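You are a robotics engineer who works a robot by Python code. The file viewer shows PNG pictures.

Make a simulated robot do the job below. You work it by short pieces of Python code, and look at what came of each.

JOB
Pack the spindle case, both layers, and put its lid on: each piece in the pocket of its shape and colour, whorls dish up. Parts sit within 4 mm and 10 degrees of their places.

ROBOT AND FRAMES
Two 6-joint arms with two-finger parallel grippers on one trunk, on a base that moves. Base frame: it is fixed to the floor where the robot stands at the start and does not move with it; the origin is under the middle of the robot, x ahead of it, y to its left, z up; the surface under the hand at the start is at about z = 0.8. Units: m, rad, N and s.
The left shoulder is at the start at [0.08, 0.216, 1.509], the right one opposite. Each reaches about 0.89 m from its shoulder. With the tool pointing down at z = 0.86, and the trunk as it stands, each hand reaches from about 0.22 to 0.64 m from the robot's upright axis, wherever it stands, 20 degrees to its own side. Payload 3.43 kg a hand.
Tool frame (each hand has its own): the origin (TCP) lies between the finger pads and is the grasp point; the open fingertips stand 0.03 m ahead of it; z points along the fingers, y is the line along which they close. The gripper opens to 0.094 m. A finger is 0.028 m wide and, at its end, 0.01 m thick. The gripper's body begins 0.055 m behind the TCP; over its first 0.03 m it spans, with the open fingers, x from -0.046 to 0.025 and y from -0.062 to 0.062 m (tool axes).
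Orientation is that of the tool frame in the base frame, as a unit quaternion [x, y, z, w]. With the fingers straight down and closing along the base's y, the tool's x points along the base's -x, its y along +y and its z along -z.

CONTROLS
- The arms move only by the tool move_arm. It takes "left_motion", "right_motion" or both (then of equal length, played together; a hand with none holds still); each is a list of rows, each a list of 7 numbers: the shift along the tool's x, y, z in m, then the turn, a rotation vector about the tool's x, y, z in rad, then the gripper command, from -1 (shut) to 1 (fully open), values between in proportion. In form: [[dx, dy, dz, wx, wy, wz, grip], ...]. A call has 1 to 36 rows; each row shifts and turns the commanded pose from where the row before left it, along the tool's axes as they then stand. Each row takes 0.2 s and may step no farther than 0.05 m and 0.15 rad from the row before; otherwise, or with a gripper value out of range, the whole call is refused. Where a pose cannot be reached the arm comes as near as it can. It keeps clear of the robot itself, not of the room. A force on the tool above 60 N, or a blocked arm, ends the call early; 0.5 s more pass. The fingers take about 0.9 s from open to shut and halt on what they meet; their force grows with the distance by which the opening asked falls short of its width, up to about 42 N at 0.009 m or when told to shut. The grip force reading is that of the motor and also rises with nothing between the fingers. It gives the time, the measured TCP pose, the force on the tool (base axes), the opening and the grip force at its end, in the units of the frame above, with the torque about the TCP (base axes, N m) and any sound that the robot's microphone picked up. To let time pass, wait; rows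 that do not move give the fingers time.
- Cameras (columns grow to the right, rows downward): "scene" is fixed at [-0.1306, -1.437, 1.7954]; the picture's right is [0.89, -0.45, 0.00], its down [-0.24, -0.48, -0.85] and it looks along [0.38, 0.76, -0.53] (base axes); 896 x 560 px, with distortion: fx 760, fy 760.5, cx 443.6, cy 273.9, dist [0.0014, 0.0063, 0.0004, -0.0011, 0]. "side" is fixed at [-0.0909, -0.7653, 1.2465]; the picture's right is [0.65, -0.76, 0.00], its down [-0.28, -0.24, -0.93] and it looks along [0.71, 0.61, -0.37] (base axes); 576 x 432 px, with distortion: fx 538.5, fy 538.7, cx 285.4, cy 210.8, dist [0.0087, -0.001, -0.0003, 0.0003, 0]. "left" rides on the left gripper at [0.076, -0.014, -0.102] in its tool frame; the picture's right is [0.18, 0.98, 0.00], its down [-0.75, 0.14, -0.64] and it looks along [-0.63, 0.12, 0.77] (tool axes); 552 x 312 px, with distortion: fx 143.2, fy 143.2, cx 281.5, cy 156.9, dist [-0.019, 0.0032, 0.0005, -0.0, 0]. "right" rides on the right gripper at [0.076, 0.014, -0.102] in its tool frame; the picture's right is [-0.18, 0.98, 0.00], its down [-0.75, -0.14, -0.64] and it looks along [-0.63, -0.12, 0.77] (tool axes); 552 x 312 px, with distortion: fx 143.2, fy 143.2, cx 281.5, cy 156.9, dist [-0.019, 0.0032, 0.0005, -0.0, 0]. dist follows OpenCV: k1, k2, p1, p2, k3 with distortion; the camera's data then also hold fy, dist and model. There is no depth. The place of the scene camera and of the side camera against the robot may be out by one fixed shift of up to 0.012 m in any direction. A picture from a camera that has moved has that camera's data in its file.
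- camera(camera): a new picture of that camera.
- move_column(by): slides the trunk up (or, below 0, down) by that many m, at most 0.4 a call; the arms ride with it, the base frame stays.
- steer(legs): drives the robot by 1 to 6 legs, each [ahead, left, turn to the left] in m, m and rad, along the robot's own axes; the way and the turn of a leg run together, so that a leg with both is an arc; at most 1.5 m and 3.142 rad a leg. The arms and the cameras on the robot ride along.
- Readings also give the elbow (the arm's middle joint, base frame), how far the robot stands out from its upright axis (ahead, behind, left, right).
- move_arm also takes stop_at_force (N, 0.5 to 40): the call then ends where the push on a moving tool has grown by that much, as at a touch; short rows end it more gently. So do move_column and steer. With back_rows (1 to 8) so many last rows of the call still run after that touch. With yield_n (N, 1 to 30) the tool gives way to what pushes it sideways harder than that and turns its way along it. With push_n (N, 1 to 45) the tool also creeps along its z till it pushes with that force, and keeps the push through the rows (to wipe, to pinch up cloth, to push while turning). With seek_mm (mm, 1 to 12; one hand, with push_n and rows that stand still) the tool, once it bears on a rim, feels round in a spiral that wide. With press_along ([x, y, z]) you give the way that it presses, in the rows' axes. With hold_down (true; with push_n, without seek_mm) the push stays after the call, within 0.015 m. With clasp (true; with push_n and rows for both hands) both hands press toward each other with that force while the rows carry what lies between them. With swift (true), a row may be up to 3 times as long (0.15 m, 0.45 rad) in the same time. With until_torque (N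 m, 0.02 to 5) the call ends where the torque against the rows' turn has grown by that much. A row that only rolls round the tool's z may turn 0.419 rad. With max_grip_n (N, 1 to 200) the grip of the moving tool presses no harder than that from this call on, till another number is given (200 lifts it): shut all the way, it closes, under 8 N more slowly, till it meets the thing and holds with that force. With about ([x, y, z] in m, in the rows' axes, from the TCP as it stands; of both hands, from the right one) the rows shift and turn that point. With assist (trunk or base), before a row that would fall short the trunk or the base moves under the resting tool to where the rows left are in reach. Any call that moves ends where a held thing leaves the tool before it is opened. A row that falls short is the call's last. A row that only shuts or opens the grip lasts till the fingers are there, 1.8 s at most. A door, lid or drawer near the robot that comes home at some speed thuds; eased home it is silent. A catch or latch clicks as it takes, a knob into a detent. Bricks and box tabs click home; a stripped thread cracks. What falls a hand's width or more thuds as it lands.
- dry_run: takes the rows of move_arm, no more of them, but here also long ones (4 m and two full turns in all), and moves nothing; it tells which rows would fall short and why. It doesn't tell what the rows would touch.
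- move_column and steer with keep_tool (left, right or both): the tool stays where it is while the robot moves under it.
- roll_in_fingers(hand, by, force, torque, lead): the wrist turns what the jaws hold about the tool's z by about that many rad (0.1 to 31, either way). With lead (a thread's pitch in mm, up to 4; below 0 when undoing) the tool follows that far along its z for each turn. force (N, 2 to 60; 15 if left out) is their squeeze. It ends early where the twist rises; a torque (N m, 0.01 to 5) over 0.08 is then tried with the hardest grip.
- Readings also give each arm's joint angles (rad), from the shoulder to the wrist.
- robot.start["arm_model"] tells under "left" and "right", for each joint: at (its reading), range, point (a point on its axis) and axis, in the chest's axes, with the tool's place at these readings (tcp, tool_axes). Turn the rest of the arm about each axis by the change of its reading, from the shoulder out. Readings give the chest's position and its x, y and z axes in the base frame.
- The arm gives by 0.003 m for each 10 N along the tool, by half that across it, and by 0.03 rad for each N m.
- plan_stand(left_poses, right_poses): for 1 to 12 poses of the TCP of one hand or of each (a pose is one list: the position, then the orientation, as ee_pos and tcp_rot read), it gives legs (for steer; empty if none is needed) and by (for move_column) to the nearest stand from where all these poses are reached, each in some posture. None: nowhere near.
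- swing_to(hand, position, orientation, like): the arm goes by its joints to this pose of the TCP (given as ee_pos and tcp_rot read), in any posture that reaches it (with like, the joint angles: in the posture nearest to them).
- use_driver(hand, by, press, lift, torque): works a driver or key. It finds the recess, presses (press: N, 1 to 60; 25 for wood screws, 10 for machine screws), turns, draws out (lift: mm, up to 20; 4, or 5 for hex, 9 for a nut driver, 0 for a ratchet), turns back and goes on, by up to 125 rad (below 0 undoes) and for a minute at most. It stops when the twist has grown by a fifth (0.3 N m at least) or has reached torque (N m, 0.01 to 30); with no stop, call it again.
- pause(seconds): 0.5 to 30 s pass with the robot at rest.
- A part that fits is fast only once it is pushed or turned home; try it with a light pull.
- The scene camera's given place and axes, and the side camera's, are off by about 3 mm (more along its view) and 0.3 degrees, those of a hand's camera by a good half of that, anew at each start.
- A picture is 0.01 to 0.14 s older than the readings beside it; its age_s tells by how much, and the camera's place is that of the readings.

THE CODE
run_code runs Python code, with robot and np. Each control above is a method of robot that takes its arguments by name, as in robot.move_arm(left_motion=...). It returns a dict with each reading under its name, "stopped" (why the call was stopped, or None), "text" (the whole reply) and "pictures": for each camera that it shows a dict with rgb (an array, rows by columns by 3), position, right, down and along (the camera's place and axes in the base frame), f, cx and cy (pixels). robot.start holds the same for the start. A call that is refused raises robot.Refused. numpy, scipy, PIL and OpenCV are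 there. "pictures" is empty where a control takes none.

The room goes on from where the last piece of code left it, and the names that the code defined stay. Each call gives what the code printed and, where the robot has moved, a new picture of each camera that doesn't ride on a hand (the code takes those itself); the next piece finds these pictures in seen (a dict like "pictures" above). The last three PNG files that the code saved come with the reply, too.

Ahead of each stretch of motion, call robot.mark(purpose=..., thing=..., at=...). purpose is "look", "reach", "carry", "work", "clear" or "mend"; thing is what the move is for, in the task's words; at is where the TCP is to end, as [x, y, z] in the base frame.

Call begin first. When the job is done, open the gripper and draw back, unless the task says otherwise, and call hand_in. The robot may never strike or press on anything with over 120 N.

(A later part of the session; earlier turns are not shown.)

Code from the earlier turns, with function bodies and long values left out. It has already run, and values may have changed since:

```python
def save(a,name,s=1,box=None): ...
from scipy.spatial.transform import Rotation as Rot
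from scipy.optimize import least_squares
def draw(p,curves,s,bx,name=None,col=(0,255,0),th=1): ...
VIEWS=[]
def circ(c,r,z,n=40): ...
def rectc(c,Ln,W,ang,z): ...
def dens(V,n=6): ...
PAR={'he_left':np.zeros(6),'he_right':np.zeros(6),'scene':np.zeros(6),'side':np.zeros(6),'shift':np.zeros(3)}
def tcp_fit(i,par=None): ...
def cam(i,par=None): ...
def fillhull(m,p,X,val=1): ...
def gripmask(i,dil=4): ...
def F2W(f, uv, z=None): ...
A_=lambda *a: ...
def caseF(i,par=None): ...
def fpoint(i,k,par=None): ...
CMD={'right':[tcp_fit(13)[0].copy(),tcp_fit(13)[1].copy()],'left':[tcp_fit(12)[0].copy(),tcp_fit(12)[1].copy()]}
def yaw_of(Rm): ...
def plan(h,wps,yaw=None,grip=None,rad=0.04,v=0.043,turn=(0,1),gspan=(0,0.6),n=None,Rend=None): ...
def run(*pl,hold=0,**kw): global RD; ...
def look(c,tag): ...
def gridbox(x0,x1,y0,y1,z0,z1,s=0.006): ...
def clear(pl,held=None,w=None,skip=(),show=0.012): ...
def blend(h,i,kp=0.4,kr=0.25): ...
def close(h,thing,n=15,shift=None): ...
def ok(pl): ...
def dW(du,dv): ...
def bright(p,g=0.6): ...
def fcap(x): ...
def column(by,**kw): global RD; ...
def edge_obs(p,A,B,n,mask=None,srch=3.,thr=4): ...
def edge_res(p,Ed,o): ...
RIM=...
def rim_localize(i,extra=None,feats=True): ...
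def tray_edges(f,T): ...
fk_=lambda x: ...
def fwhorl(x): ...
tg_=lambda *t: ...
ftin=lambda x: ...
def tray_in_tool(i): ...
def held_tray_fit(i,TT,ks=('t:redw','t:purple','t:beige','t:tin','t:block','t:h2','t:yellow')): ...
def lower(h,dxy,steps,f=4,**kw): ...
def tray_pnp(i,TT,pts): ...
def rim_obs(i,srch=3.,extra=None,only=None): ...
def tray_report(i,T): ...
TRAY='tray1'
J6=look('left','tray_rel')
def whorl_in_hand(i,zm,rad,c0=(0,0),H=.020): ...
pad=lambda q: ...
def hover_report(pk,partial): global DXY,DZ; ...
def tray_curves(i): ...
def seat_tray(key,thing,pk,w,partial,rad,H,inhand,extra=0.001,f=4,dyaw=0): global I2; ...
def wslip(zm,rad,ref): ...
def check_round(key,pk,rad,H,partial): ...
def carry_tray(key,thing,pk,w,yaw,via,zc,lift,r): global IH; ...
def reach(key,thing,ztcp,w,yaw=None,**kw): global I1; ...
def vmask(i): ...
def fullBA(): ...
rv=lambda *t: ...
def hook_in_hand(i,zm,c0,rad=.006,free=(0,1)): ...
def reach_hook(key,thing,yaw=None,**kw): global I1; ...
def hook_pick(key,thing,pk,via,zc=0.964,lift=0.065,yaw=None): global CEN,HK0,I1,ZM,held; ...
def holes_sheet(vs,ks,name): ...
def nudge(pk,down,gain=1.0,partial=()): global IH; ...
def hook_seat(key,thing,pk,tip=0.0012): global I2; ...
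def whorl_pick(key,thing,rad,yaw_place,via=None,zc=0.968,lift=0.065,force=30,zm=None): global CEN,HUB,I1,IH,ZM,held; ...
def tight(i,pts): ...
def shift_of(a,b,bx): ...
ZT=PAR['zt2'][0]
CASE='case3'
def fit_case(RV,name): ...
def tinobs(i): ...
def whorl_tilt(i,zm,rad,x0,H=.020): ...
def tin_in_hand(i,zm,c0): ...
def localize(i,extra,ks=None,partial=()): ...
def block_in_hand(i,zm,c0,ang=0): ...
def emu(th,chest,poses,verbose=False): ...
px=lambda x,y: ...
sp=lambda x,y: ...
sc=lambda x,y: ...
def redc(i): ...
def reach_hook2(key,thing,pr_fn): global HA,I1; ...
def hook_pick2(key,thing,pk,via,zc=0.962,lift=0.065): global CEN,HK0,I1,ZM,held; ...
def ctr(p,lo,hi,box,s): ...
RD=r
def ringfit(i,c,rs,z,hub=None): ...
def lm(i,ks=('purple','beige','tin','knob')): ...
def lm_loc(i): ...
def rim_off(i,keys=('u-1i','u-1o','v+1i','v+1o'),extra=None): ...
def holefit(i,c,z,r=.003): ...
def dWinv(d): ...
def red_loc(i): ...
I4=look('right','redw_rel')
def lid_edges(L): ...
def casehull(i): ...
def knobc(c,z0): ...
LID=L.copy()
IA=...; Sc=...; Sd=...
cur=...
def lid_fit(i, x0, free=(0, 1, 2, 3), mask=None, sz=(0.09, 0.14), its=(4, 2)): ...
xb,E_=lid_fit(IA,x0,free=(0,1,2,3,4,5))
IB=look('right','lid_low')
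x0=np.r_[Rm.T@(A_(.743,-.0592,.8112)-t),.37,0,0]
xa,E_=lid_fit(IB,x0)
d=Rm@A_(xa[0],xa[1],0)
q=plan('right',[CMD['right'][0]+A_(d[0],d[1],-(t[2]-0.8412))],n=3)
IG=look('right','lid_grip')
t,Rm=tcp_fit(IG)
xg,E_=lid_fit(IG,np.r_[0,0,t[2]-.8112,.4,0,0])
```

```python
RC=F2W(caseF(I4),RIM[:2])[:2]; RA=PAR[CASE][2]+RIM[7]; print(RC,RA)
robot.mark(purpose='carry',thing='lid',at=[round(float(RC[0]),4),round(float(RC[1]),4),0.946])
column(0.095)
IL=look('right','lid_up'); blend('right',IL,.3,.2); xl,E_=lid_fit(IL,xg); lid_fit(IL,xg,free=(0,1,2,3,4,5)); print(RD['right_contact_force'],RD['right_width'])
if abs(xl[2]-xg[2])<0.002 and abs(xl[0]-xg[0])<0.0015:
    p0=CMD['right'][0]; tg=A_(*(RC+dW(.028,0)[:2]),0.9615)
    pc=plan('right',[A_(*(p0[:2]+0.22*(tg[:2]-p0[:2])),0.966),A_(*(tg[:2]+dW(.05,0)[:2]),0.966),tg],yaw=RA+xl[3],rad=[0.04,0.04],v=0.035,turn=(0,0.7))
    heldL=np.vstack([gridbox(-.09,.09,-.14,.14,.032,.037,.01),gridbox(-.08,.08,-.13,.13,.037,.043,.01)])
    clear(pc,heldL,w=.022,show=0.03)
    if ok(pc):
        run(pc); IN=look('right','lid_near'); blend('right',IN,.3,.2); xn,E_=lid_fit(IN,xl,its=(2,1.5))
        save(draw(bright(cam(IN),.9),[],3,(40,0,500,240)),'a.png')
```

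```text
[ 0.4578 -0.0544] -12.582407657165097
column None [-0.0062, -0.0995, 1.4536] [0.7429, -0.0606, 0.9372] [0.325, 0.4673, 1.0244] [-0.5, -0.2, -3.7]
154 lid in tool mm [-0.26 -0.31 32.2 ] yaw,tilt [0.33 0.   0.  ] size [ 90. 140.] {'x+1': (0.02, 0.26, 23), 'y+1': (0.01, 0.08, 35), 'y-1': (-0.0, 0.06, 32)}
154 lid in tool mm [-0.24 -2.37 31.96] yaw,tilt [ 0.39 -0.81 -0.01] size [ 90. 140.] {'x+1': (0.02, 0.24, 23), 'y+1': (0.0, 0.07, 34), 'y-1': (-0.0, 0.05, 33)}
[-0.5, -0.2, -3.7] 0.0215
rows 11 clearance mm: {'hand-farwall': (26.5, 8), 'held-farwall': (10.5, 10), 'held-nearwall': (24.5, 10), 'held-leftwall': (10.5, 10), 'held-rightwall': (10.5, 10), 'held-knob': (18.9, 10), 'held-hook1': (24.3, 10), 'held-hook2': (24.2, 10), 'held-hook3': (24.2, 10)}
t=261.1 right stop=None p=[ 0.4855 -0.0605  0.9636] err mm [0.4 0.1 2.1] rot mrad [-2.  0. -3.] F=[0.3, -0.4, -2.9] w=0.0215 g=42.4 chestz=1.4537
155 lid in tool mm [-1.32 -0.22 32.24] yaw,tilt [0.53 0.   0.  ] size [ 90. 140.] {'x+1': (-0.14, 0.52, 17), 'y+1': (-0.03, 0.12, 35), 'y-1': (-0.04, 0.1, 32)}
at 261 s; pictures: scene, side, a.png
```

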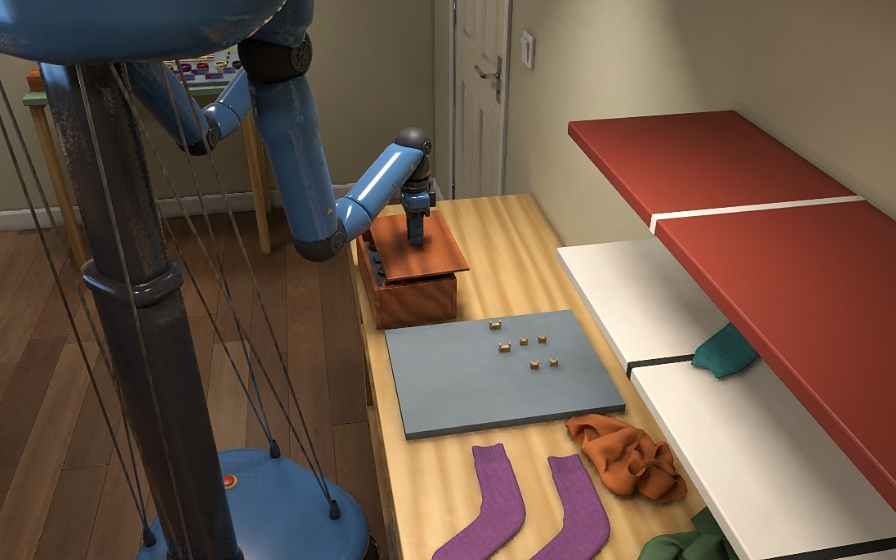

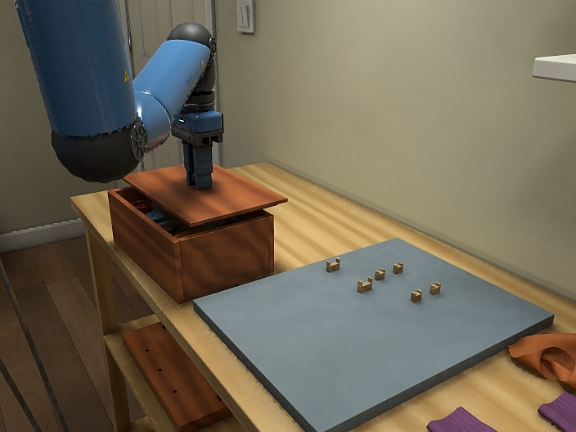

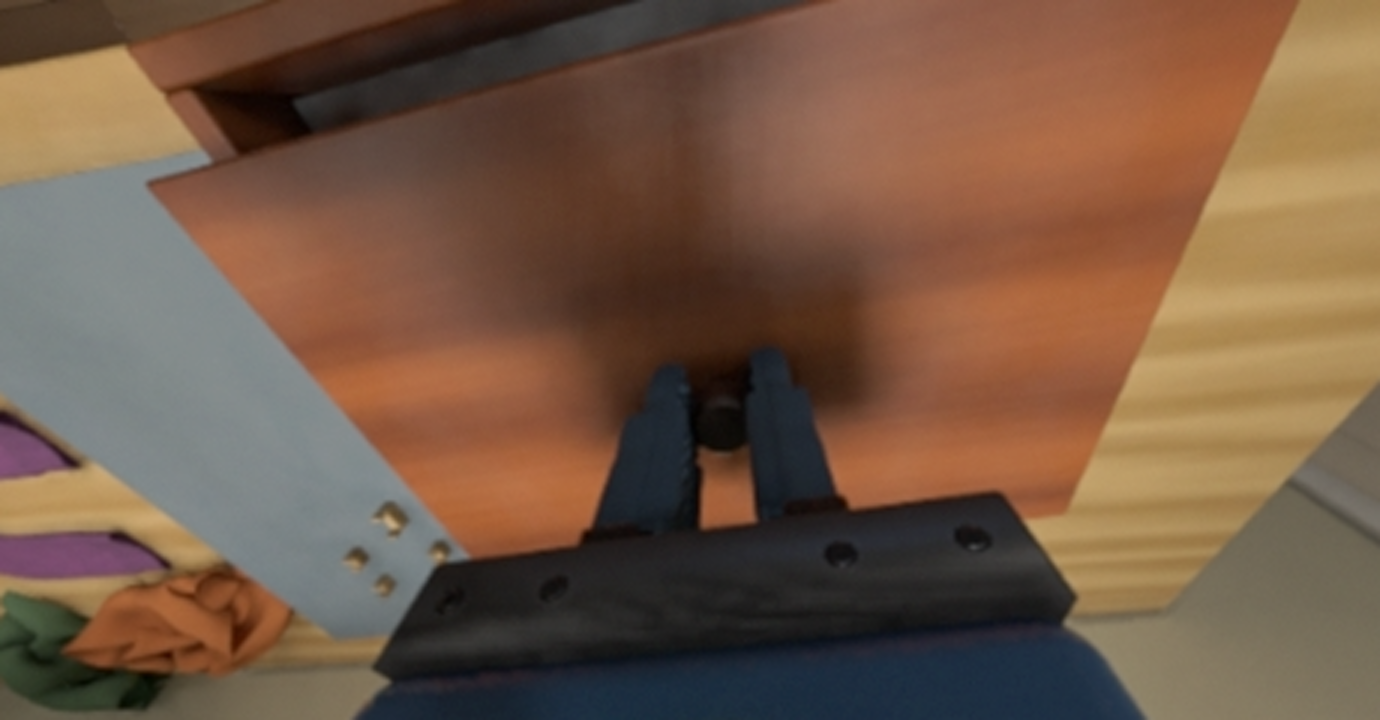

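```python
def lid_world(i,x):
    t,Rm=tcp_fit(i); return t+Rm@x[:3], yaw_of(Rm)-x[3]
XL=A_(-.00027,-.0002,.0322,.37,0,0,.09,.14)
def lidmask(j,c,ang,grow=.002,z0=None):
    p=cam(j); m=np.zeros(p['rgb'].shape[:2],np.uint8); f=A_(c[0],c[1],ang,c[2]); a,b=.09+grow,.14+grow
    fillhull(m,p,np.vstack([dens(F2W(f,[(-a,-b),(a,-b),(a,b),(-a,b)],z)) for z in(c[2]+grow,c[2]-.006-grow)])); return m>0
def rim_fit(js,free=(0,1,2),masks={},f0=None,R_=None,its=(4,2)):
    # rim centre x,y,angle,z + sizes
    x=A_(*RC,RA,RIM[6],*RIM[2:6]) if f0 is None else f0.copy(); sc_=A_(.001,.001,.2,.001,.001,.001,.001,.001); fr=list(free)
    def Ed(x):
        E_={}
        for n_,a,b in(('i',x[4],x[5]),('o',x[6],x[7])):
            for s in(1,-1): E_['u%+d%s'%(s,n_)]=F2W(x[:4],[(s*a,-.125),(s*a,.125)]); E_['v%+d%s'%(s,n_)]=F2W(x[:4],[(-.077,s*b),(.077,s*b)])
        return E_
    CS={j:cam(j) for j in js}
    for srch in its:
        O={}
        for j in js:
            m=masks.get(j); 
            if VIEWS[j]['cam']=='right': m=gripmask(j,6) if m is None else m|gripmask(j,6)
            O[j]=[(k,*e) for k,(a,b) in Ed(x).items() for e in edge_obs(CS[j],a,b,50,m,srch if VIEWS[j]['cam']=='right' else min(srch,2))]
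        def ap(d): y=x.copy(); y[fr]+=d*sc_[fr]; return y
        so=least_squares(lambda d:np.concatenate([edge_res(CS[j],Ed(ap(d)),O[j]) for j in js]+[d*.05]),np.zeros(len(fr)),loss='soft_l1',f_scale=.3); x=ap(so.x)
    print(js,'rim du,dv mm',(dWinv(x[:2]-RC)*1000).round(2),'dang',round(x[2]-RA,2),'z',x[3].round(4),(x[4:]*1000).round(1))
    for j in js:
        e=edge_res(CS[j],Ed(x),O[j]); ks=np.array([q[0] for q in O[j]]); print('     ',{str(k):(round(float(np.median(e[ks==k])),1),int((ks==k).sum())) for k in sorted(set(ks))})
    return x,Ed(x)
c,ang=lid_world(IN,XL); print('lid now du,dv',dWinv(c[:2]-RC)*1000,c[2],ang-RA)
xr,E_=rim_fit([IN],masks={IN:lidmask(IN,c,ang)})
for j in(146,145,144,143,137,139,125,131):
    sv_=PAR.get('v%d'%j,np.zeros(6)).copy(); PAR['v%d'%j]=np.zeros(6); rim_fit([j]); PAR['v%d'%j]=sv_
xs,_=rim_fit([Sc]); xd,_=rim_fit([Sd])
save(draw(bright(cam(IN),.7),[np.linspace(*e,30) for e in E_.values()],6,(60,0,280,80)),'a.png')
```

```text
lid now du,dv [28.537   0.2769] 0.9309933536940282 -0.18009729442220923
[155] rim du,dv mm [-1.51  0.86] dang 0.54 z 0.9078 [ 80.2 130.4  89.6 140. ]
      {'u-1i': (0.1, 12), 'u-1o': (-1.8, 2), 'v-1i': (-0.2, 4), 'v-1o': (0.2, 4)}
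[146] rim du,dv mm [-0.21 -0.54] dang -0.22 z 0.9078 [ 80.2 130.4  89.6 140. ]
      {'u-1i': (-0.0, 48), 'u-1o': (0.0, 50), 'v+1i': (0.8, 2), 'v+1o': (0.1, 5), 'v-1i': (0.1, 40), 'v-1o': (-0.2, 41)}
[145] rim du,dv mm [-0.29 -0.44] dang -0.22 z 0.9078 [ 80.2 130.4  89.6 140. ]
      {'u-1i': (-0.1, 49), 'u-1o': (0.1, 50), 'v+1i': (0.5, 4), 'v+1o': (-0.2, 8), 'v-1i': (0.1, 40), 'v-1o': (-0.1, 40)}
[144] rim du,dv mm [-0.72  3.  ] dang -0.19 z 0.9078 [ 80.2 130.4  89.6 140. ]
      {'u-1i': (-0.0, 48), 'u-1o': (-0.0, 50), 'v-1i': (0.1, 40), 'v-1o': (-0.1, 42)}
[143] rim du,dv mm [-0.72 -0.24] dang -0.14 z 0.9078 [ 80.2 130.4  89.6 140. ]
      {'u-1i': (-0.0, 49), 'u-1o': (0.0, 50), 'v+1i': (-0.4, 5), 'v+1o': (-1.2, 8), 'v-1i': (0.3, 39), 'v-1o': (0.0, 42)}
[137] rim du,dv mm [1.42 1.21] dang -1.07 z 0.9078 [ 80.2 130.4  89.6 140. ]
      {'u+1i': (0.5, 17), 'u+1o': (0.7, 20), 'u-1i': (-0.9, 22), 'u-1o': (-0.4, 26), 'v-1i': (0.2, 5)}
[139] rim du,dv mm [0.26 0.71] dang -0.54 z 0.9078 [ 80.2 130.4  89.6 140. ]
      {'u+1i': (0.3, 15), 'u+1o': (0.4, 18), 'u-1i': (-0.7, 25), 'u-1o': (0.0, 28), 'v-1i': (0.1, 3)}
[125] rim du,dv mm [-0.26  0.72] dang -0.86 z 0.9078 [ 80.2 130.4  89.6 140. ]
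      {'u+1i': (0.5, 19), 'u+1o': (0.5, 21), 'u-1i': (-0.8, 25), 'u-1o': (-0.3, 27)}
[131] rim du,dv mm [ 0.11 -0.19] dang -0.64 z 0.9078 [ 80.2 130.4  89.6 140. ]
      {'u+1i': (0.4, 16), 'u+1o': (0.4, 19), 'u-1i': (-0.6, 25), 'u-1o': (-0.1, 28)}
[150] rim du,dv mm [-0.77 -3.95] dang 0.03 z 0.9078 [ 80.2 130.4  89.6 140. ]
      {'u+1i': (0.5, 47), 'u+1o': (0.5, 48), 'u-1i': (-0.2, 50), 'u-1o': (-0.2, 50), 'v+1i': (-0.7, 50), 'v+1o': (-0.0, 2), 'v-1i': (0.5, 41), 'v-1o': (0.0, 50)}
[151] rim du,dv mm [ 0.17 -2.63] dang -0.15 z 0.9078 [ 80.2 130.4  89.6 140. ]
      {'u+1i': (0.1, 50), 'u+1o': (0.1, 50), 'u-1i': (-0.3, 50), 'u-1o': (-0.1, 47), 'v+1i': (-0.3, 48), 'v+1o': (-0.0, 7), 'v-1i': (0.4, 46), 'v-1o': (-0.2, 39)}
at 261 s; pictures: a.png
```

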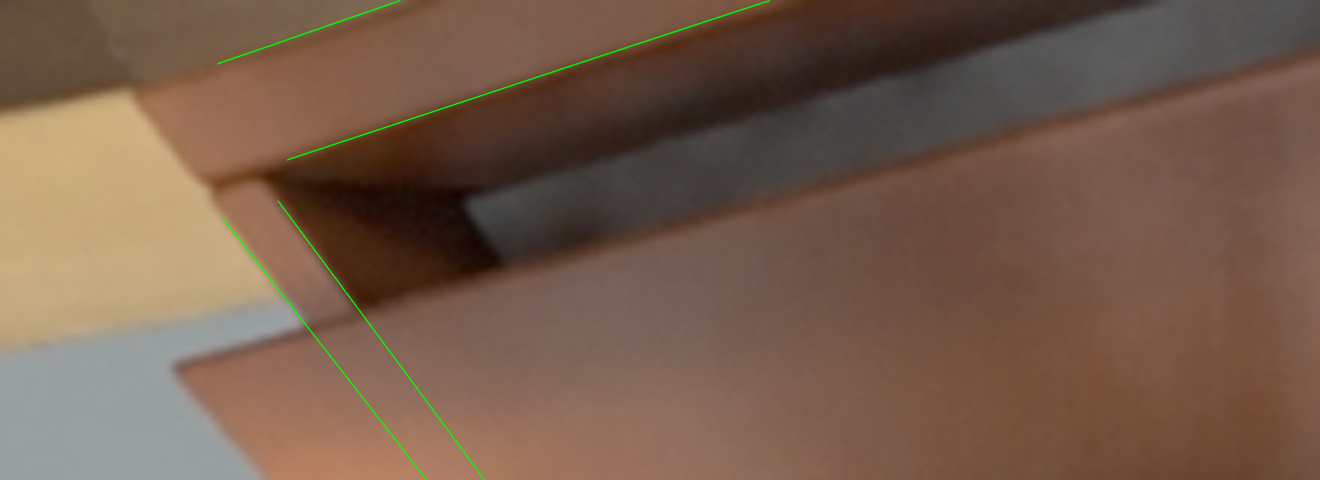

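```python
Se=look('side','lid_near'); Sf=look('scene','lid_near')
def armmask(j,i):
    t,Rm=tcp_fit(i); p=cam(j); m=np.zeros(p['rgb'].shape[:2],np.uint8)
    for b in((-.02,.02,-.032,.032,-.06,.033),(-.05,.03,-.066,.066,-.25,-.05)): fillhull(m,p,t+gridbox(*b,.02)@Rm.T)
    e=A_(*RD['right_elbow']); w=t+[0,0,.205]; sph=lambda c,r:c+r*np.random.RandomState(0).randn(200,3)/np.linalg.norm(np.random.RandomState(0).randn(200,3),axis=1,keepdims=True)
    fillhull(m,p,np.vstack([sph(e,.065),sph(w,.05)])); return m>0
def lid_fixed(js,c,ang,i,free=(0,1,2)):
    x=A_(c[0],c[1],ang,c[2],.09,.14,0,0); sc_=A_(.001,.001,.2,.001,.001,.001,.2,.2); fr=list(free); CS={j:cam(j) for j in js}
    def Ed(x):
        E_=lid_edges(x[:6])
        for k in E_:
            uv=np.array([dWinv(q[:2]-x[:2]) for q in E_[k]]); E_[k]=E_[k].copy(); E_[k][:,2]+=uv@np.radians(x[6:8])
        return E_
    for srch in(2.5,1.5):
        O={j:[(k,*e) for k,(a,b) in Ed(x).items() for e in edge_obs(CS[j],a,b,50,armmask(j,i),srch)] for j in js}
        def ap(d): y=x.copy(); y[fr]+=d*sc_[fr]; return y
        so=least_squares(lambda d:np.concatenate([edge_res(CS[j],Ed(ap(d)),O[j]) for j in js]+[d*.05]),np.zeros(len(fr)),loss='soft_l1',f_scale=.3); x=ap(so.x)
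    print(js,'lid minus FK du,dv mm',(dWinv(x[:2]-c[:2])*1000).round(2),'dang',round(x[2]-ang,2),'dz',round((x[3]-c[2])*1000,1),(x[4:6]*1000).round(1),'slopes',x[6:].round(2))
    for j in js:
        e=edge_res(CS[j],Ed(x),O[j]); ks=np.array([q[0] for q in O[j]]); print('     ',{str(k):(round(float(np.median(e[ks==k])),1),int((ks==k).sum())) for k in sorted(set(ks))})
    return x,Ed(x)
x1,E1=lid_fixed([Se],c,ang,IN); x2,E2=lid_fixed([Sf],c,ang,IN); lid_fixed([Se,Sf],c,ang,IN,free=(0,1,2,3)); lid_fixed([Se,Sf],c,ang,IN,free=(0,1,2,3,6,7))
rim_fit([Sc,Sd],free=(0,1,2,3)); rim_fit([Sc,Sd],free=(0,1,2,3,4,5,6,7))
_,Es=rim_fit([Sc])
save(np.vstack([draw(bright(cam(Se),.7),q,7,(100,155,300,255)) for q in([],[np.linspace(*e,20) for e in list(E1.values())+[Es[k] for k in Es if k[-1]=='o']])]),'a.png')
```

```text
[156] lid minus FK du,dv mm [-0.87 -3.21] dang 0.22 dz 0.0 [ 90. 140.] slopes [0. 0.]
      {'u+1': (0.4, 37), 'u-1': (-0.2, 36), 'v+1': (-0.5, 16), 'v-1': (0.0, 50)}
[157] lid minus FK du,dv mm [-0.28 -2.5 ] dang -0.07 dz 0.0 [ 90. 140.] slopes [0. 0.]
      {'u+1': (0.1, 42), 'u-1': (-0.1, 39), 'v+1': (-0.1, 14), 'v-1': (0.0, 42)}
[156, 157] lid minus FK du,dv mm [ 0.35 -0.42] dang 0.04 dz -1.3 [ 90. 140.] slopes [0. 0.]
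      {'u+1': (0.1, 41), 'u-1': (-0.2, 36), 'v+1': (-0.4, 16), 'v-1': (0.0, 50)}
      {'u+1': (0.1, 42), 'u-1': (0.0, 39), 'v+1': (-0.0, 14), 'v-1': (-0.0, 42)}
[156, 157] lid minus FK du,dv mm [ 0.21 -1.14] dang 0.03 dz -1.1 [ 90. 140.] slopes [-0.21 -0.1 ]
      {'u+1': (0.1, 42), 'u-1': (-0.1, 36), 'v+1': (-0.2, 16), 'v-1': (-0.0, 50)}
      {'u+1': (0.0, 42), 'u-1': (-0.0, 39), 'v+1': (0.1, 14), 'v-1': (0.0, 42)}
[150, 151] rim du,dv mm [1.12 0.97] dang -0.11 z 0.9055 [ 80.2 130.4  89.6 140. ]
      {'u+1i': (0.2, 50), 'u+1o': (0.1, 31), 'u-1i': (-0.3, 50), 'u-1o': (-0.2, 50), 'v+1i': (-0.4, 50), 'v+1o': (0.2, 2), 'v-1i': (0.4, 45), 'v-1o': (-0.1, 47)}
      {'u+1i': (0.1, 50), 'u+1o': (0.1, 50), 'u-1i': (-0.1, 50), 'u-1o': (0.1, 47), 'v+1i': (-0.2, 46), 'v+1o': (0.1, 8), 'v-1i': (0.3, 46), 'v-1o': (-0.2, 36)}
[150, 151] rim du,dv mm [0.85 0.28] dang -0.13 z 0.9058 [ 79.7 128.8  89.4 140.3]
      {'u+1i': (0.1, 50), 'u+1o': (0.0, 31), 'u-1i': (-0.0, 50), 'u-1o': (-0.1, 50), 'v+1i': (-0.2, 49), 'v+1o': (0.1, 2), 'v-1i': (-0.0, 37), 'v-1o': (0.0, 50)}
      {'u+1i': (-0.1, 50), 'u+1o': (-0.0, 50), 'u-1i': (0.1, 48), 'u-1o': (0.1, 47), 'v+1i': (0.2, 50), 'v+1o': (-0.0, 10), 'v-1i': (-0.0, 50), 'v-1o': (-0.0, 39)}
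[150] rim du,dv mm [-0.77 -3.95] dang 0.03 z 0.9078 [ 80.2 130.4  89.6 140. ]
      {'u+1i': (0.5, 47), 'u+1o': (0.5, 48), 'u-1i': (-0.2, 50), 'u-1o': (-0.2, 50), 'v+1i': (-0.7, 50), 'v+1o': (-0.0, 2), 'v-1i': (0.5, 41), 'v-1o': (0.0, 50)}
at 261 s; pictures: a.png
```

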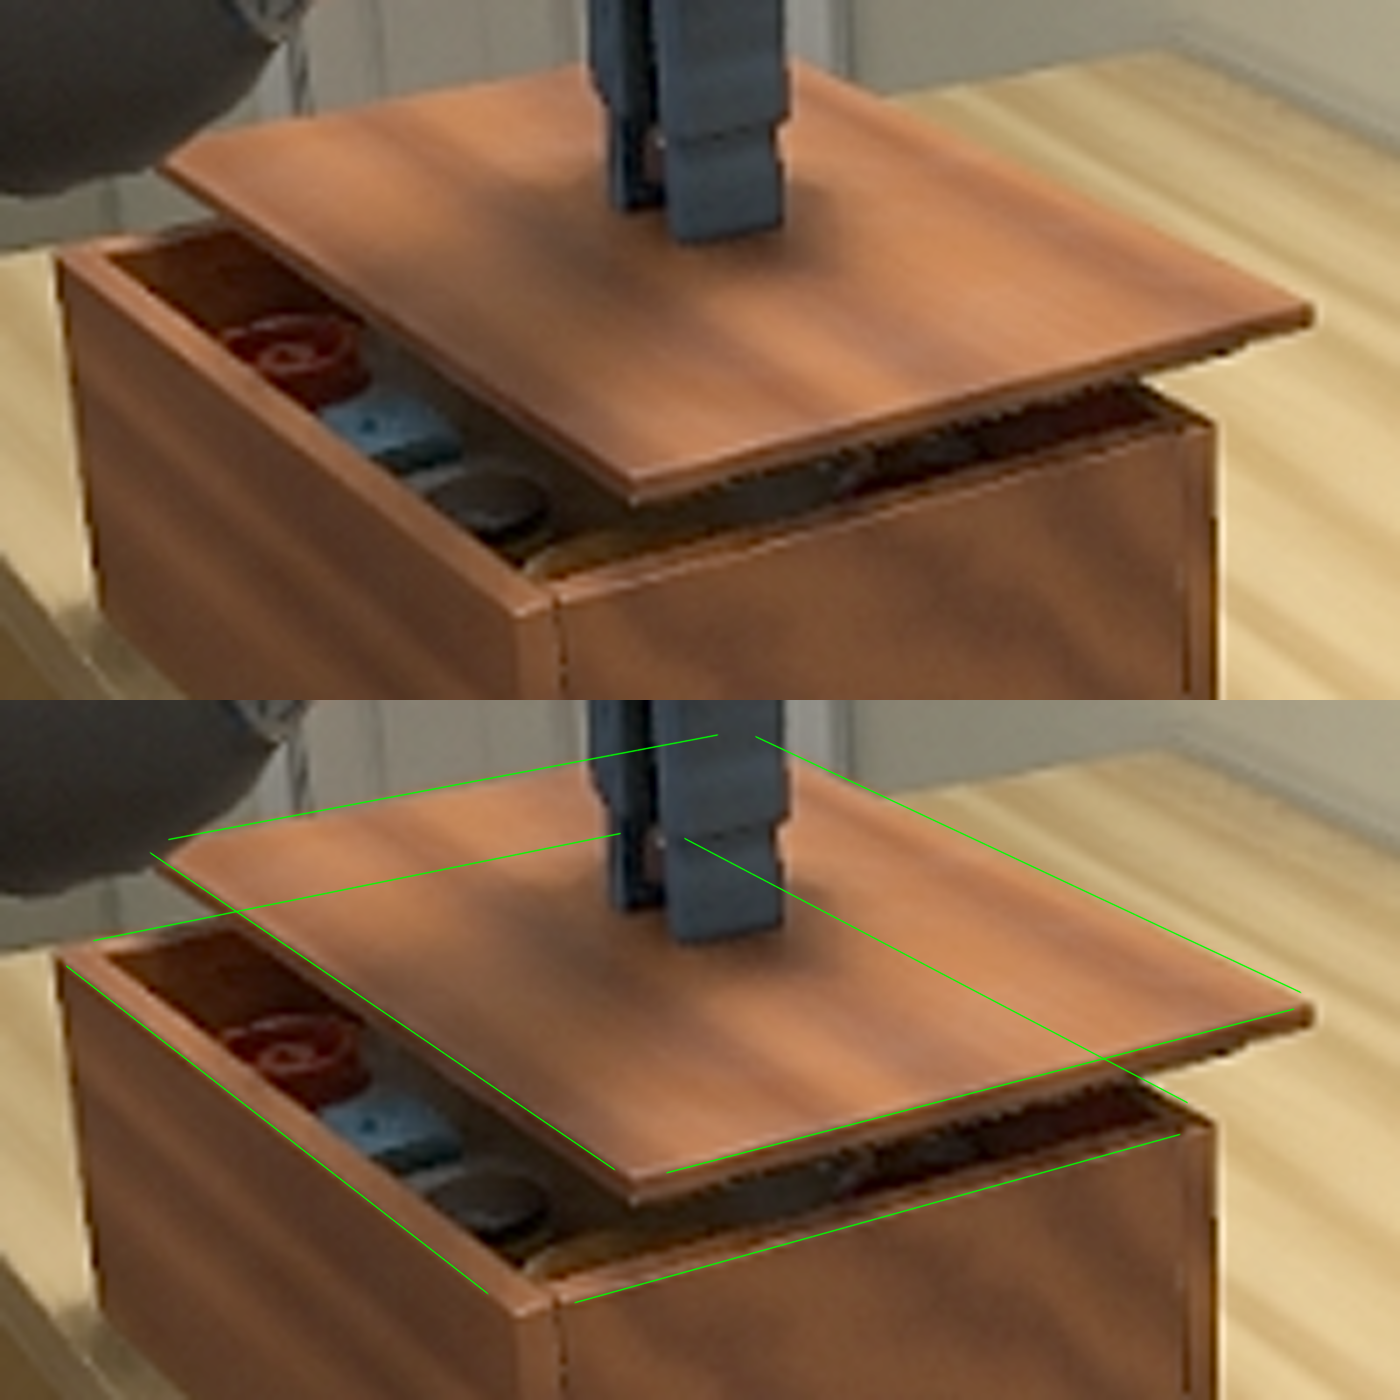

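```python
TG=RC+dW(0,-.0003)[:2]; d=A_(*(TG-c[:2]),0.9215-c[2]); p0=CMD['right'][0]
q=plan('right',[p0+A_(d[0]*.85,d[1]*.85,d[2]*.4),p0+d],rad=0.005,n=5); run(q)
IC=look('right','lid_hover'); blend('right',IC,.3,.2); xh,_=lid_fit(IC,XL,its=(2,1.5))
def lid_check(i,tag):
    c,ang=lid_world(i,XL); print('FK lid off',(dWinv(c[:2]-TG)*1000).round(2),'z',c[2].round(4),'dang',round(ang-(RA-.15),2))
    a=look('side',tag); b=look('scene',tag)
    x1,E1=lid_fixed([a],c,ang,i); x2,_=lid_fixed([b],c,ang,i)
    print('side: lid - rim',(dWinv(x1[:2]-xs[:2])*1000).round(2),round(x1[2]-xs[2],2),' scene:',(dWinv(x2[:2]-xd[:2])*1000).round(2),round(x2[2]-xd[2],2))
    lid_fixed([a,b],c,ang,i,free=(0,1,2,3,6,7))
    save(np.vstack([draw(bright(cam(a),.7),[],8,(100,160,285,255))]),'a.png'); save(draw(bright(cam(b),.7),[],9,(345,205,475,305)),'b.png')
    return c,ang,x1,x2
c,ang,x1,x2=lid_check(IC,'lid_hover')
```

```text
t=262.3 right stop=None p=[ 0.4583 -0.0554  0.9529] err mm [ 1.  -0.7  0.4] rot mrad [-2.  0. -2.] F=[0.4, 0.1, -2.9] w=0.0215 g=41.5 chestz=1.4537
158 lid in tool mm [-0.46 -0.15 32.26] yaw,tilt [0.36 0.   0.  ] size [ 90. 140.] {'x+1': (-0.0, 0.09, 23), 'y+1': (0.02, 0.09, 35), 'y-1': (-0.01, 0.07, 32)}
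FK lid off [ 0.32 -0.21] z 0.9203 dang -0.07
[159] lid minus FK du,dv mm [ 0.09 -0.17] dang 0.38 dz 0.0 [ 90. 140.] slopes [0. 0.]
      {'u+1': (0.4, 44), 'u-1': (-0.2, 36), 'v+1': (-0.4, 15), 'v-1': (0.0, 50)}
[160] lid minus FK du,dv mm [ 0.14 -0.32] dang 0.09 dz 0.0 [ 90. 140.] slopes [0. 0.]
      {'u+1': (0.1, 45), 'u-1': (-0.4, 33), 'v+1': (-0.0, 13), 'v-1': (0.0, 50)}
side: lid - rim [1.18 3.27] 0.13  scene: [0.29 1.81] 0.02
[159, 160] lid minus FK du,dv mm [0.54 0.56] dang 0.28 dz -0.6 [ 90. 140.] slopes [-0.3 -0.1]
      {'u+1': (0.1, 43), 'u-1': (-0.0, 36), 'v+1': (-0.0, 14), 'v-1': (0.1, 50)}
      {'u+1': (0.0, 45), 'u-1': (-0.3, 36), 'v+1': (0.1, 13), 'v-1': (-0.1, 50)}
at 262 s; pictures: scene, side, a.png, b.png
```

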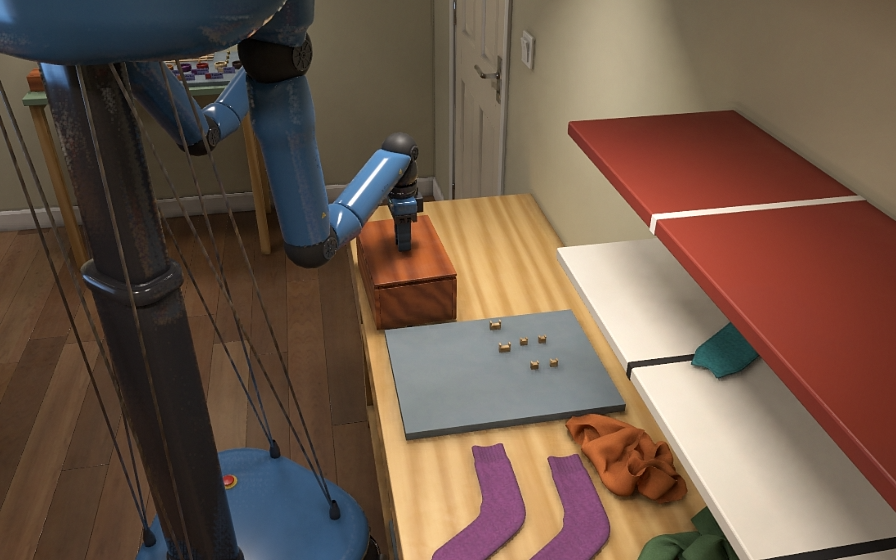

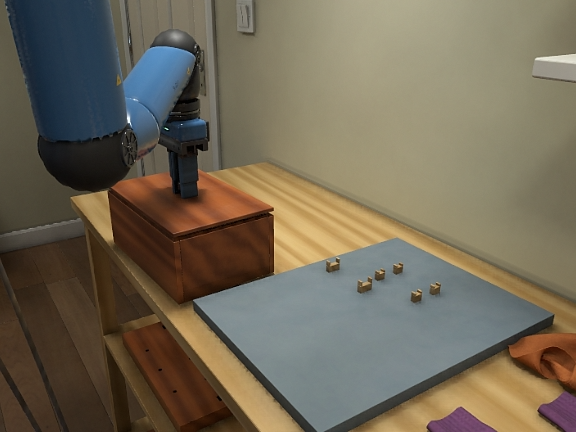

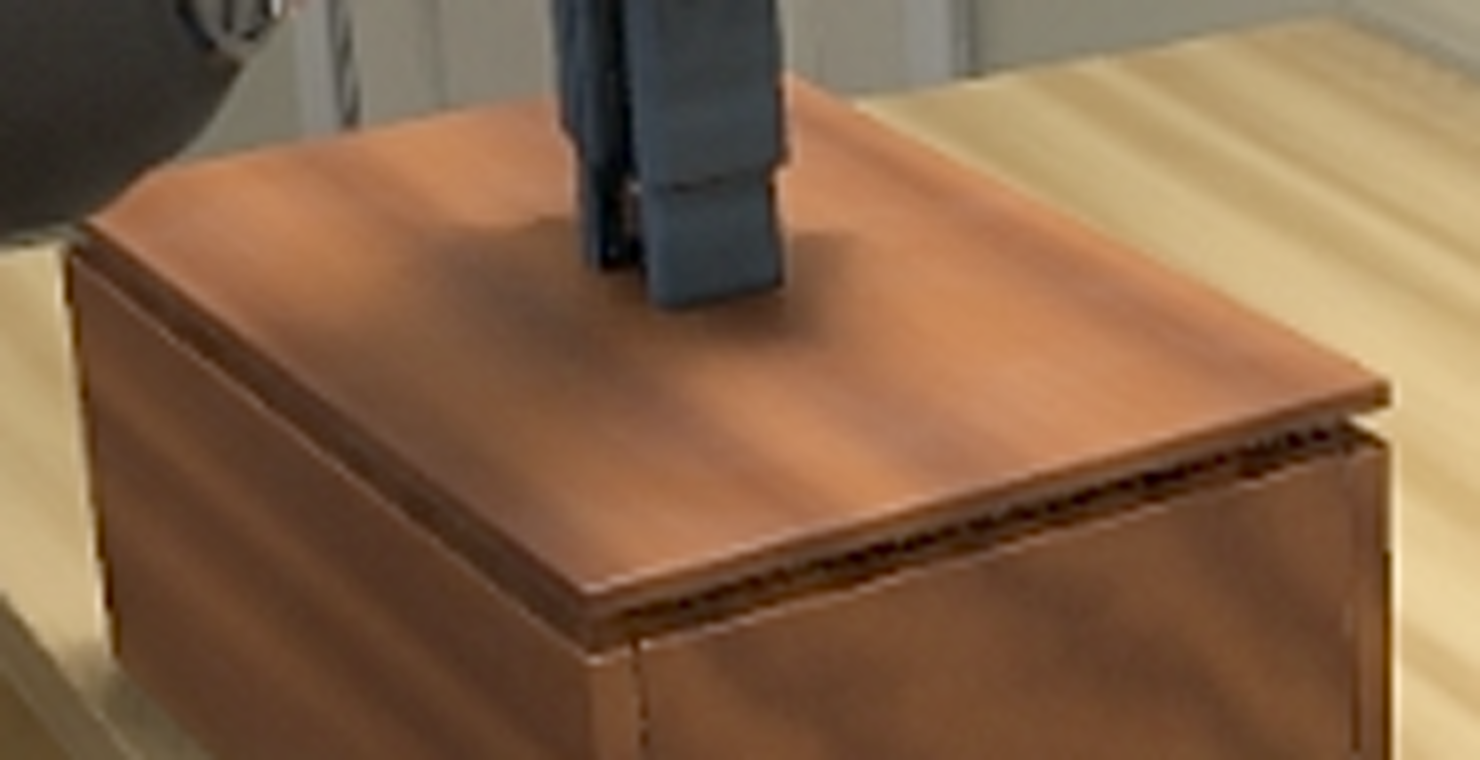

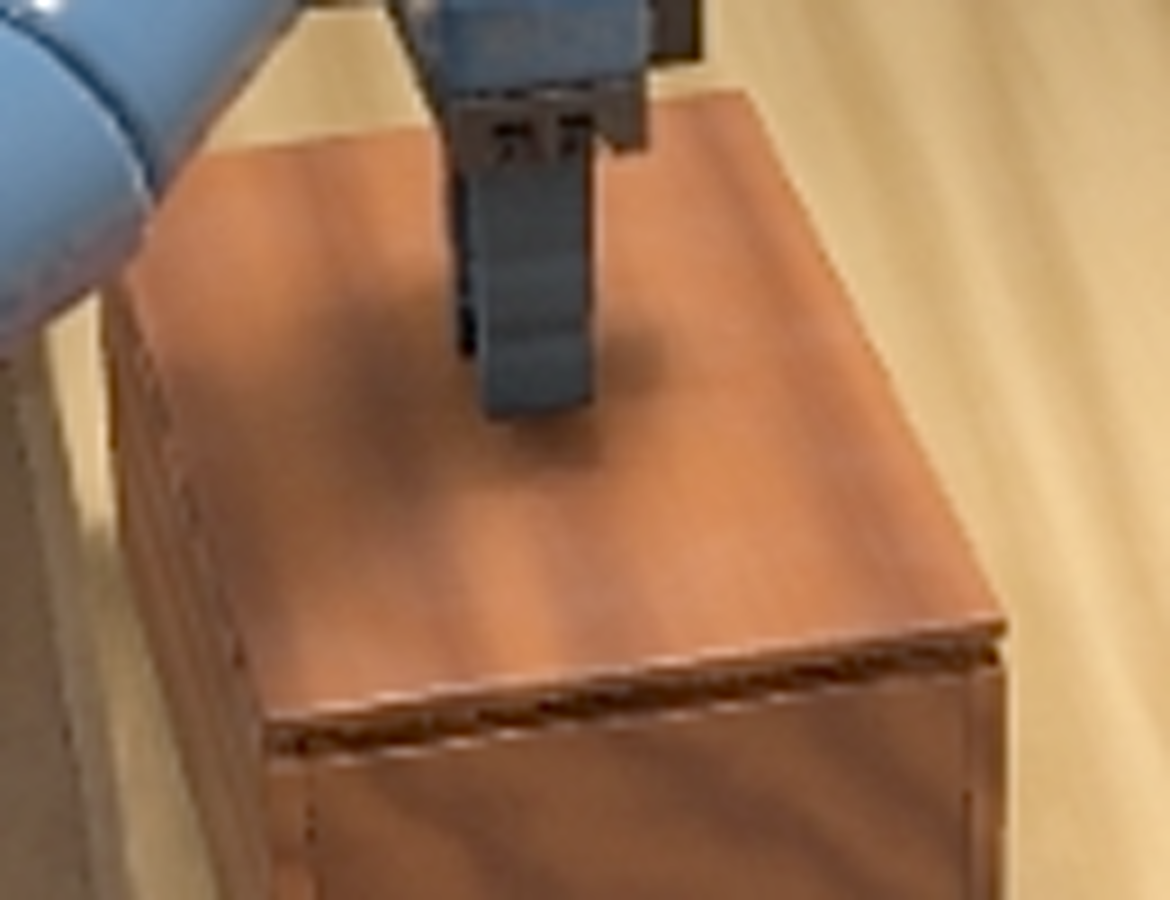

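```python
r=lower('right',dW(-0.0002,0.0)[:2],[0.0015,0.0015,0.0015,0.0015,0.0015,0.0015,0.001],f=6)
ID=look('right','lid_set'); xh,_=lid_fit(ID,XL,its=(2,1.5)); print(RD['right_torque'])
c,ang,x1,x2=lid_check(ID,'lid_set')
```

```text
t=264.1 right stop=stopped in row 7 (right hand): the force on the tool changed by as much as was asked; the commanded pose now lies on the row's line, as far along as the tool got p=[ 0.4583 -0.0535  0.9467] err mm [1.1 1.1 4.2] rot mrad [-2.  0. -2.] F=[0.0, -0.2, -1.8] w=0.0215 g=42.1 chestz=1.4520
161 lid in tool mm [-0.41 -0.16 32.25] yaw,tilt [0.34 0.   0.  ] size [ 90. 140.] {'x+1': (-0.01, 0.07, 23), 'y+1': (0.0, 0.1, 35), 'y-1': (-0.0, 0.06, 32)}
[0.0, 0.01, -0.03]
FK lid off [0.28 0.41] z 0.9141 dang -0.08
[162] lid minus FK du,dv mm [-1.33 -1.33] dang -0.1 dz 0.0 [ 90. 140.] slopes [0. 0.]
      {'u+1': (0.1, 43), 'u-1': (-0.7, 36), 'v+1': (-0.4, 16), 'v-1': (0.1, 50)}
[163] lid minus FK du,dv mm [-0.06 -0.82] dang -0.05 dz 0.0 [ 90. 140.] slopes [0. 0.]
      {'u+1': (-0.0, 45), 'u-1': (0.5, 35), 'v+1': (-0.1, 14), 'v-1': (0.0, 50)}
side: lid - rim [-0.29  2.73] -0.35  scene: [0.04 1.92] -0.13
[162, 163] lid minus FK du,dv mm [0.49 0.65] dang -0.03 dz -1.1 [ 90. 140.] slopes [-0.09 -0.09]
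      {'u+1': (0.1, 44), 'u-1': (-0.4, 33), 'v+1': (-0.1, 16), 'v-1': (0.0, 50)}
      {'u+1': (-0.0, 45), 'u-1': (0.6, 35), 'v+1': (0.1, 15), 'v-1': (-0.0, 50)}
at 264 s; pictures: scene, side, a.png, b.png
```

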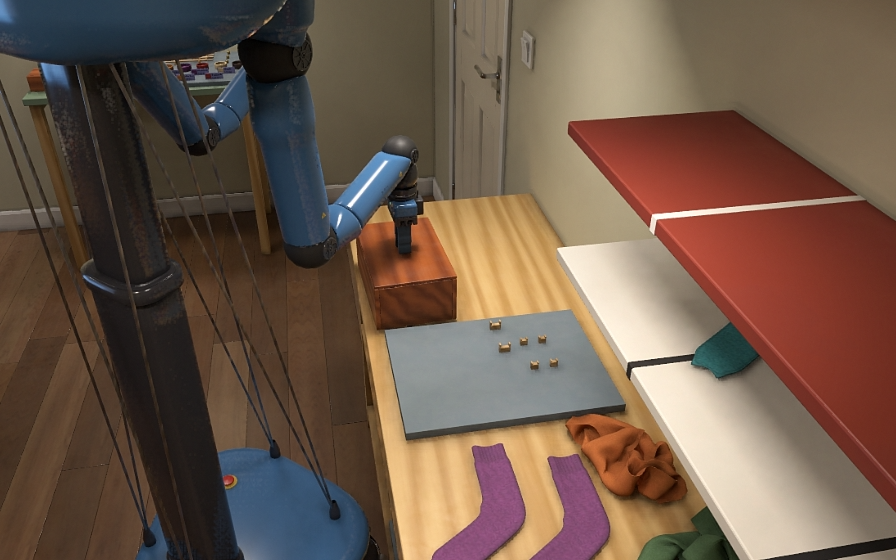

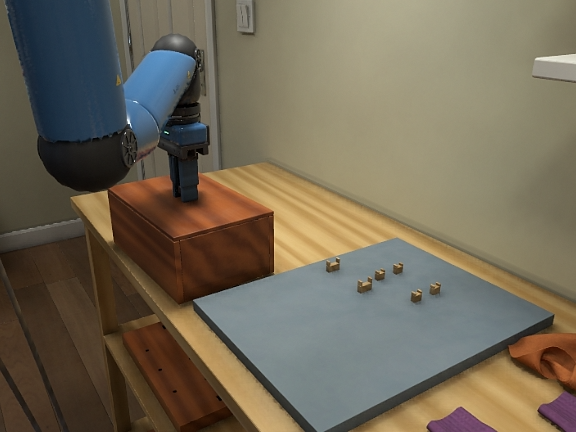

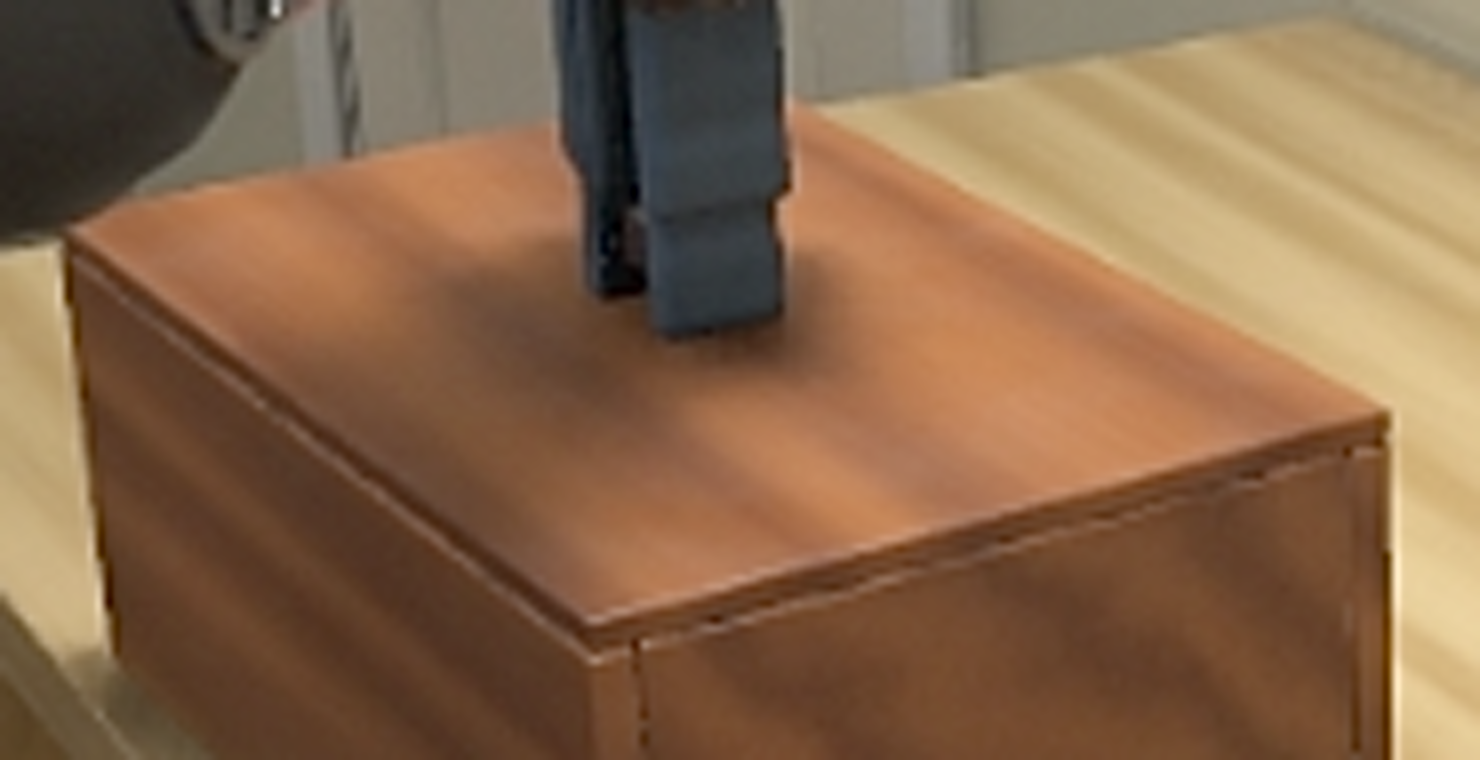

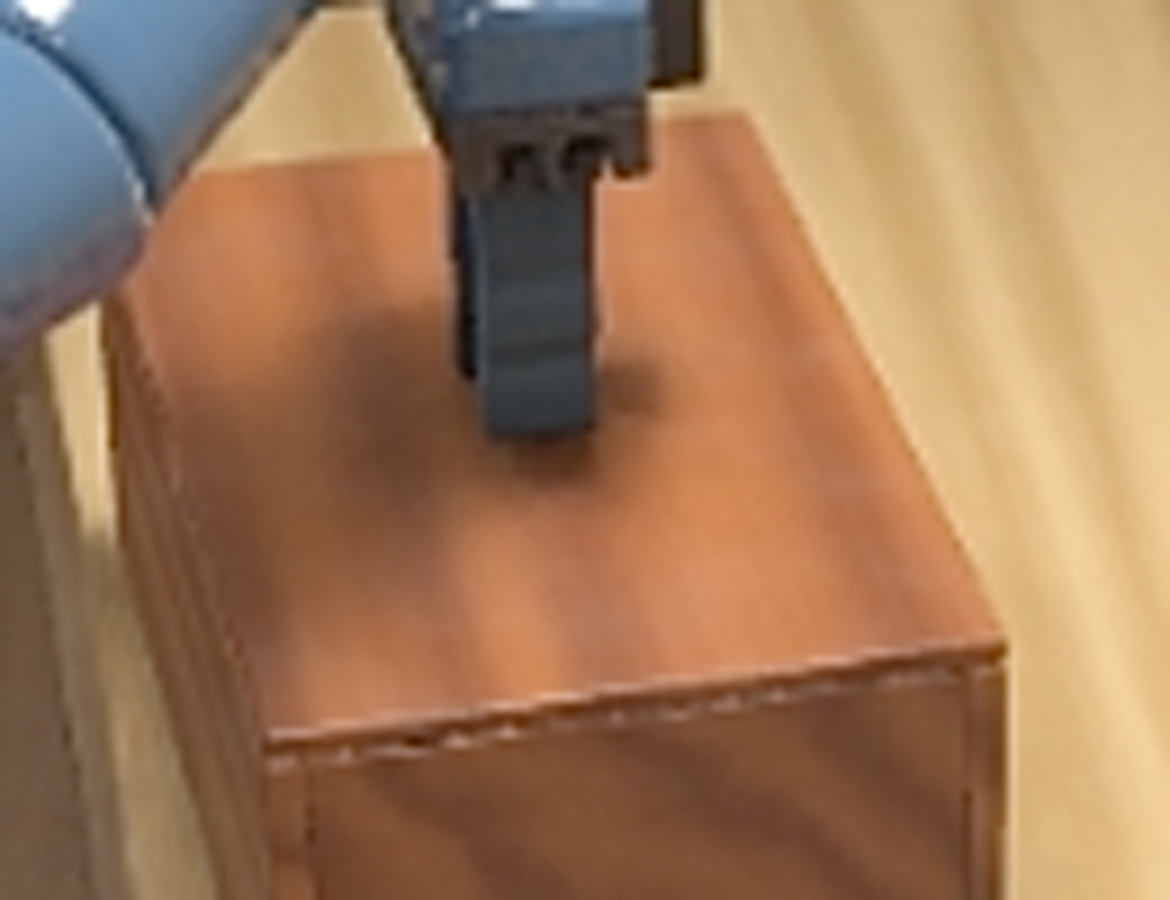

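```python
robot.mark(purpose='work',thing='lid',at=[.458,-.054,.9455])
r=robot.move_arm(right_motion=[[0,0,0,0,0,0,-1.]]*5,push_n=20); RD=r
print({k:r[k] for k in r if k.startswith('right_') or k in('stopped','time_s','chest position') or 'sound' in k}); print(r['text'][-400:])
IP=look('right','lid_pressed'); lid_fit(IP,XL,its=(2,1.5))
c,ang,x1,x2=lid_check(IP,'lid_pressed')
```

```text
{'stopped': None, 'time_s': 265.3, 'right_ee_pos': [0.4582, -0.0535, 0.9467], 'right_tcp_rot': [0.108, 0.994, 0.0, 0.002], 'right_contact_force': [0.5, -0.3, 16.7], 'right_mean force': [-0.22, 0.28, 13.42], 'right_torque': [-0.09, 0.12, -0.01], 'right_width': 0.0215, 'right_grip_force': 42.6, 'right_joint angles': [-0.051, -0.014, 0.0, 1.89, 0.0, -1.874, 0.799], 'right_elbow': [0.1961, -0.2273, 1.0892], 'chest position': [-0.0109, -0.1002, 1.454]}
4, 0.0, 1.89, 0.0, -1.874, 0.799]
right_elbow: [0.1961, -0.2273, 1.0892]
right joints allow a turn about the tool's z of: [2.094, -3.665]
trunk travel left (down, up): [-0.785, 0.055]
robot x, y, heading: [-0.0074, -0.1043, 0.533]
stands out: [0.623, 0.373, 0.373, 0.38]
chest position: [-0.0109, -0.1002, 1.454]
chest axes: [[0.8619, 0.5071, 0.0011], [-0.5071, 0.8619, -0.0006], [-0.0013, 0.0, 1.0]]
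164 lid in tool mm [-0.34 -0.5  32.13] yaw,tilt [0.37 0.   0.  ] size [ 90. 140.] {'x+1': (-0.02, 0.08, 23), 'y+1': (0.08, 0.18, 35), 'y-1': (-0.04, 0.15, 32)}
FK lid off [0.35 1.12] z 0.9138 dang -0.05
[165] lid minus FK du,dv mm [-0.98 -1.46] dang -0.04 dz 0.0 [ 90. 140.] slopes [0. 0.]
      {'u+1': (0.1, 43), 'u-1': (-0.6, 38), 'v+1': (-0.4, 15), 'v-1': (0.0, 50)}
[166] lid minus FK du,dv mm [-0.05 -1.1 ] dang -0.1 dz 0.0 [ 90. 140.] slopes [0. 0.]
      {'u+1': (-0.0, 45), 'u-1': (0.7, 35), 'v+1': (-0.0, 13), 'v-1': (0.0, 50)}
side: lid - rim [0.15 3.32] -0.27  scene: [0.13 2.36] -0.15
[165, 166] lid minus FK du,dv mm [0.33 0.03] dang -0.1 dz -0.9 [ 90. 140.] slopes [-0.02 -0.09]
      {'u+1': (0.1, 44), 'u-1': (-0.4, 34), 'v+1': (-0.1, 15), 'v-1': (0.0, 50)}
      {'u+1': (-0.0, 45), 'u-1': (0.8, 35), 'v+1': (0.1, 13), 'v-1': (-0.0, 50)}
at 265 s; pictures: scene, side, a.png, b.png
```

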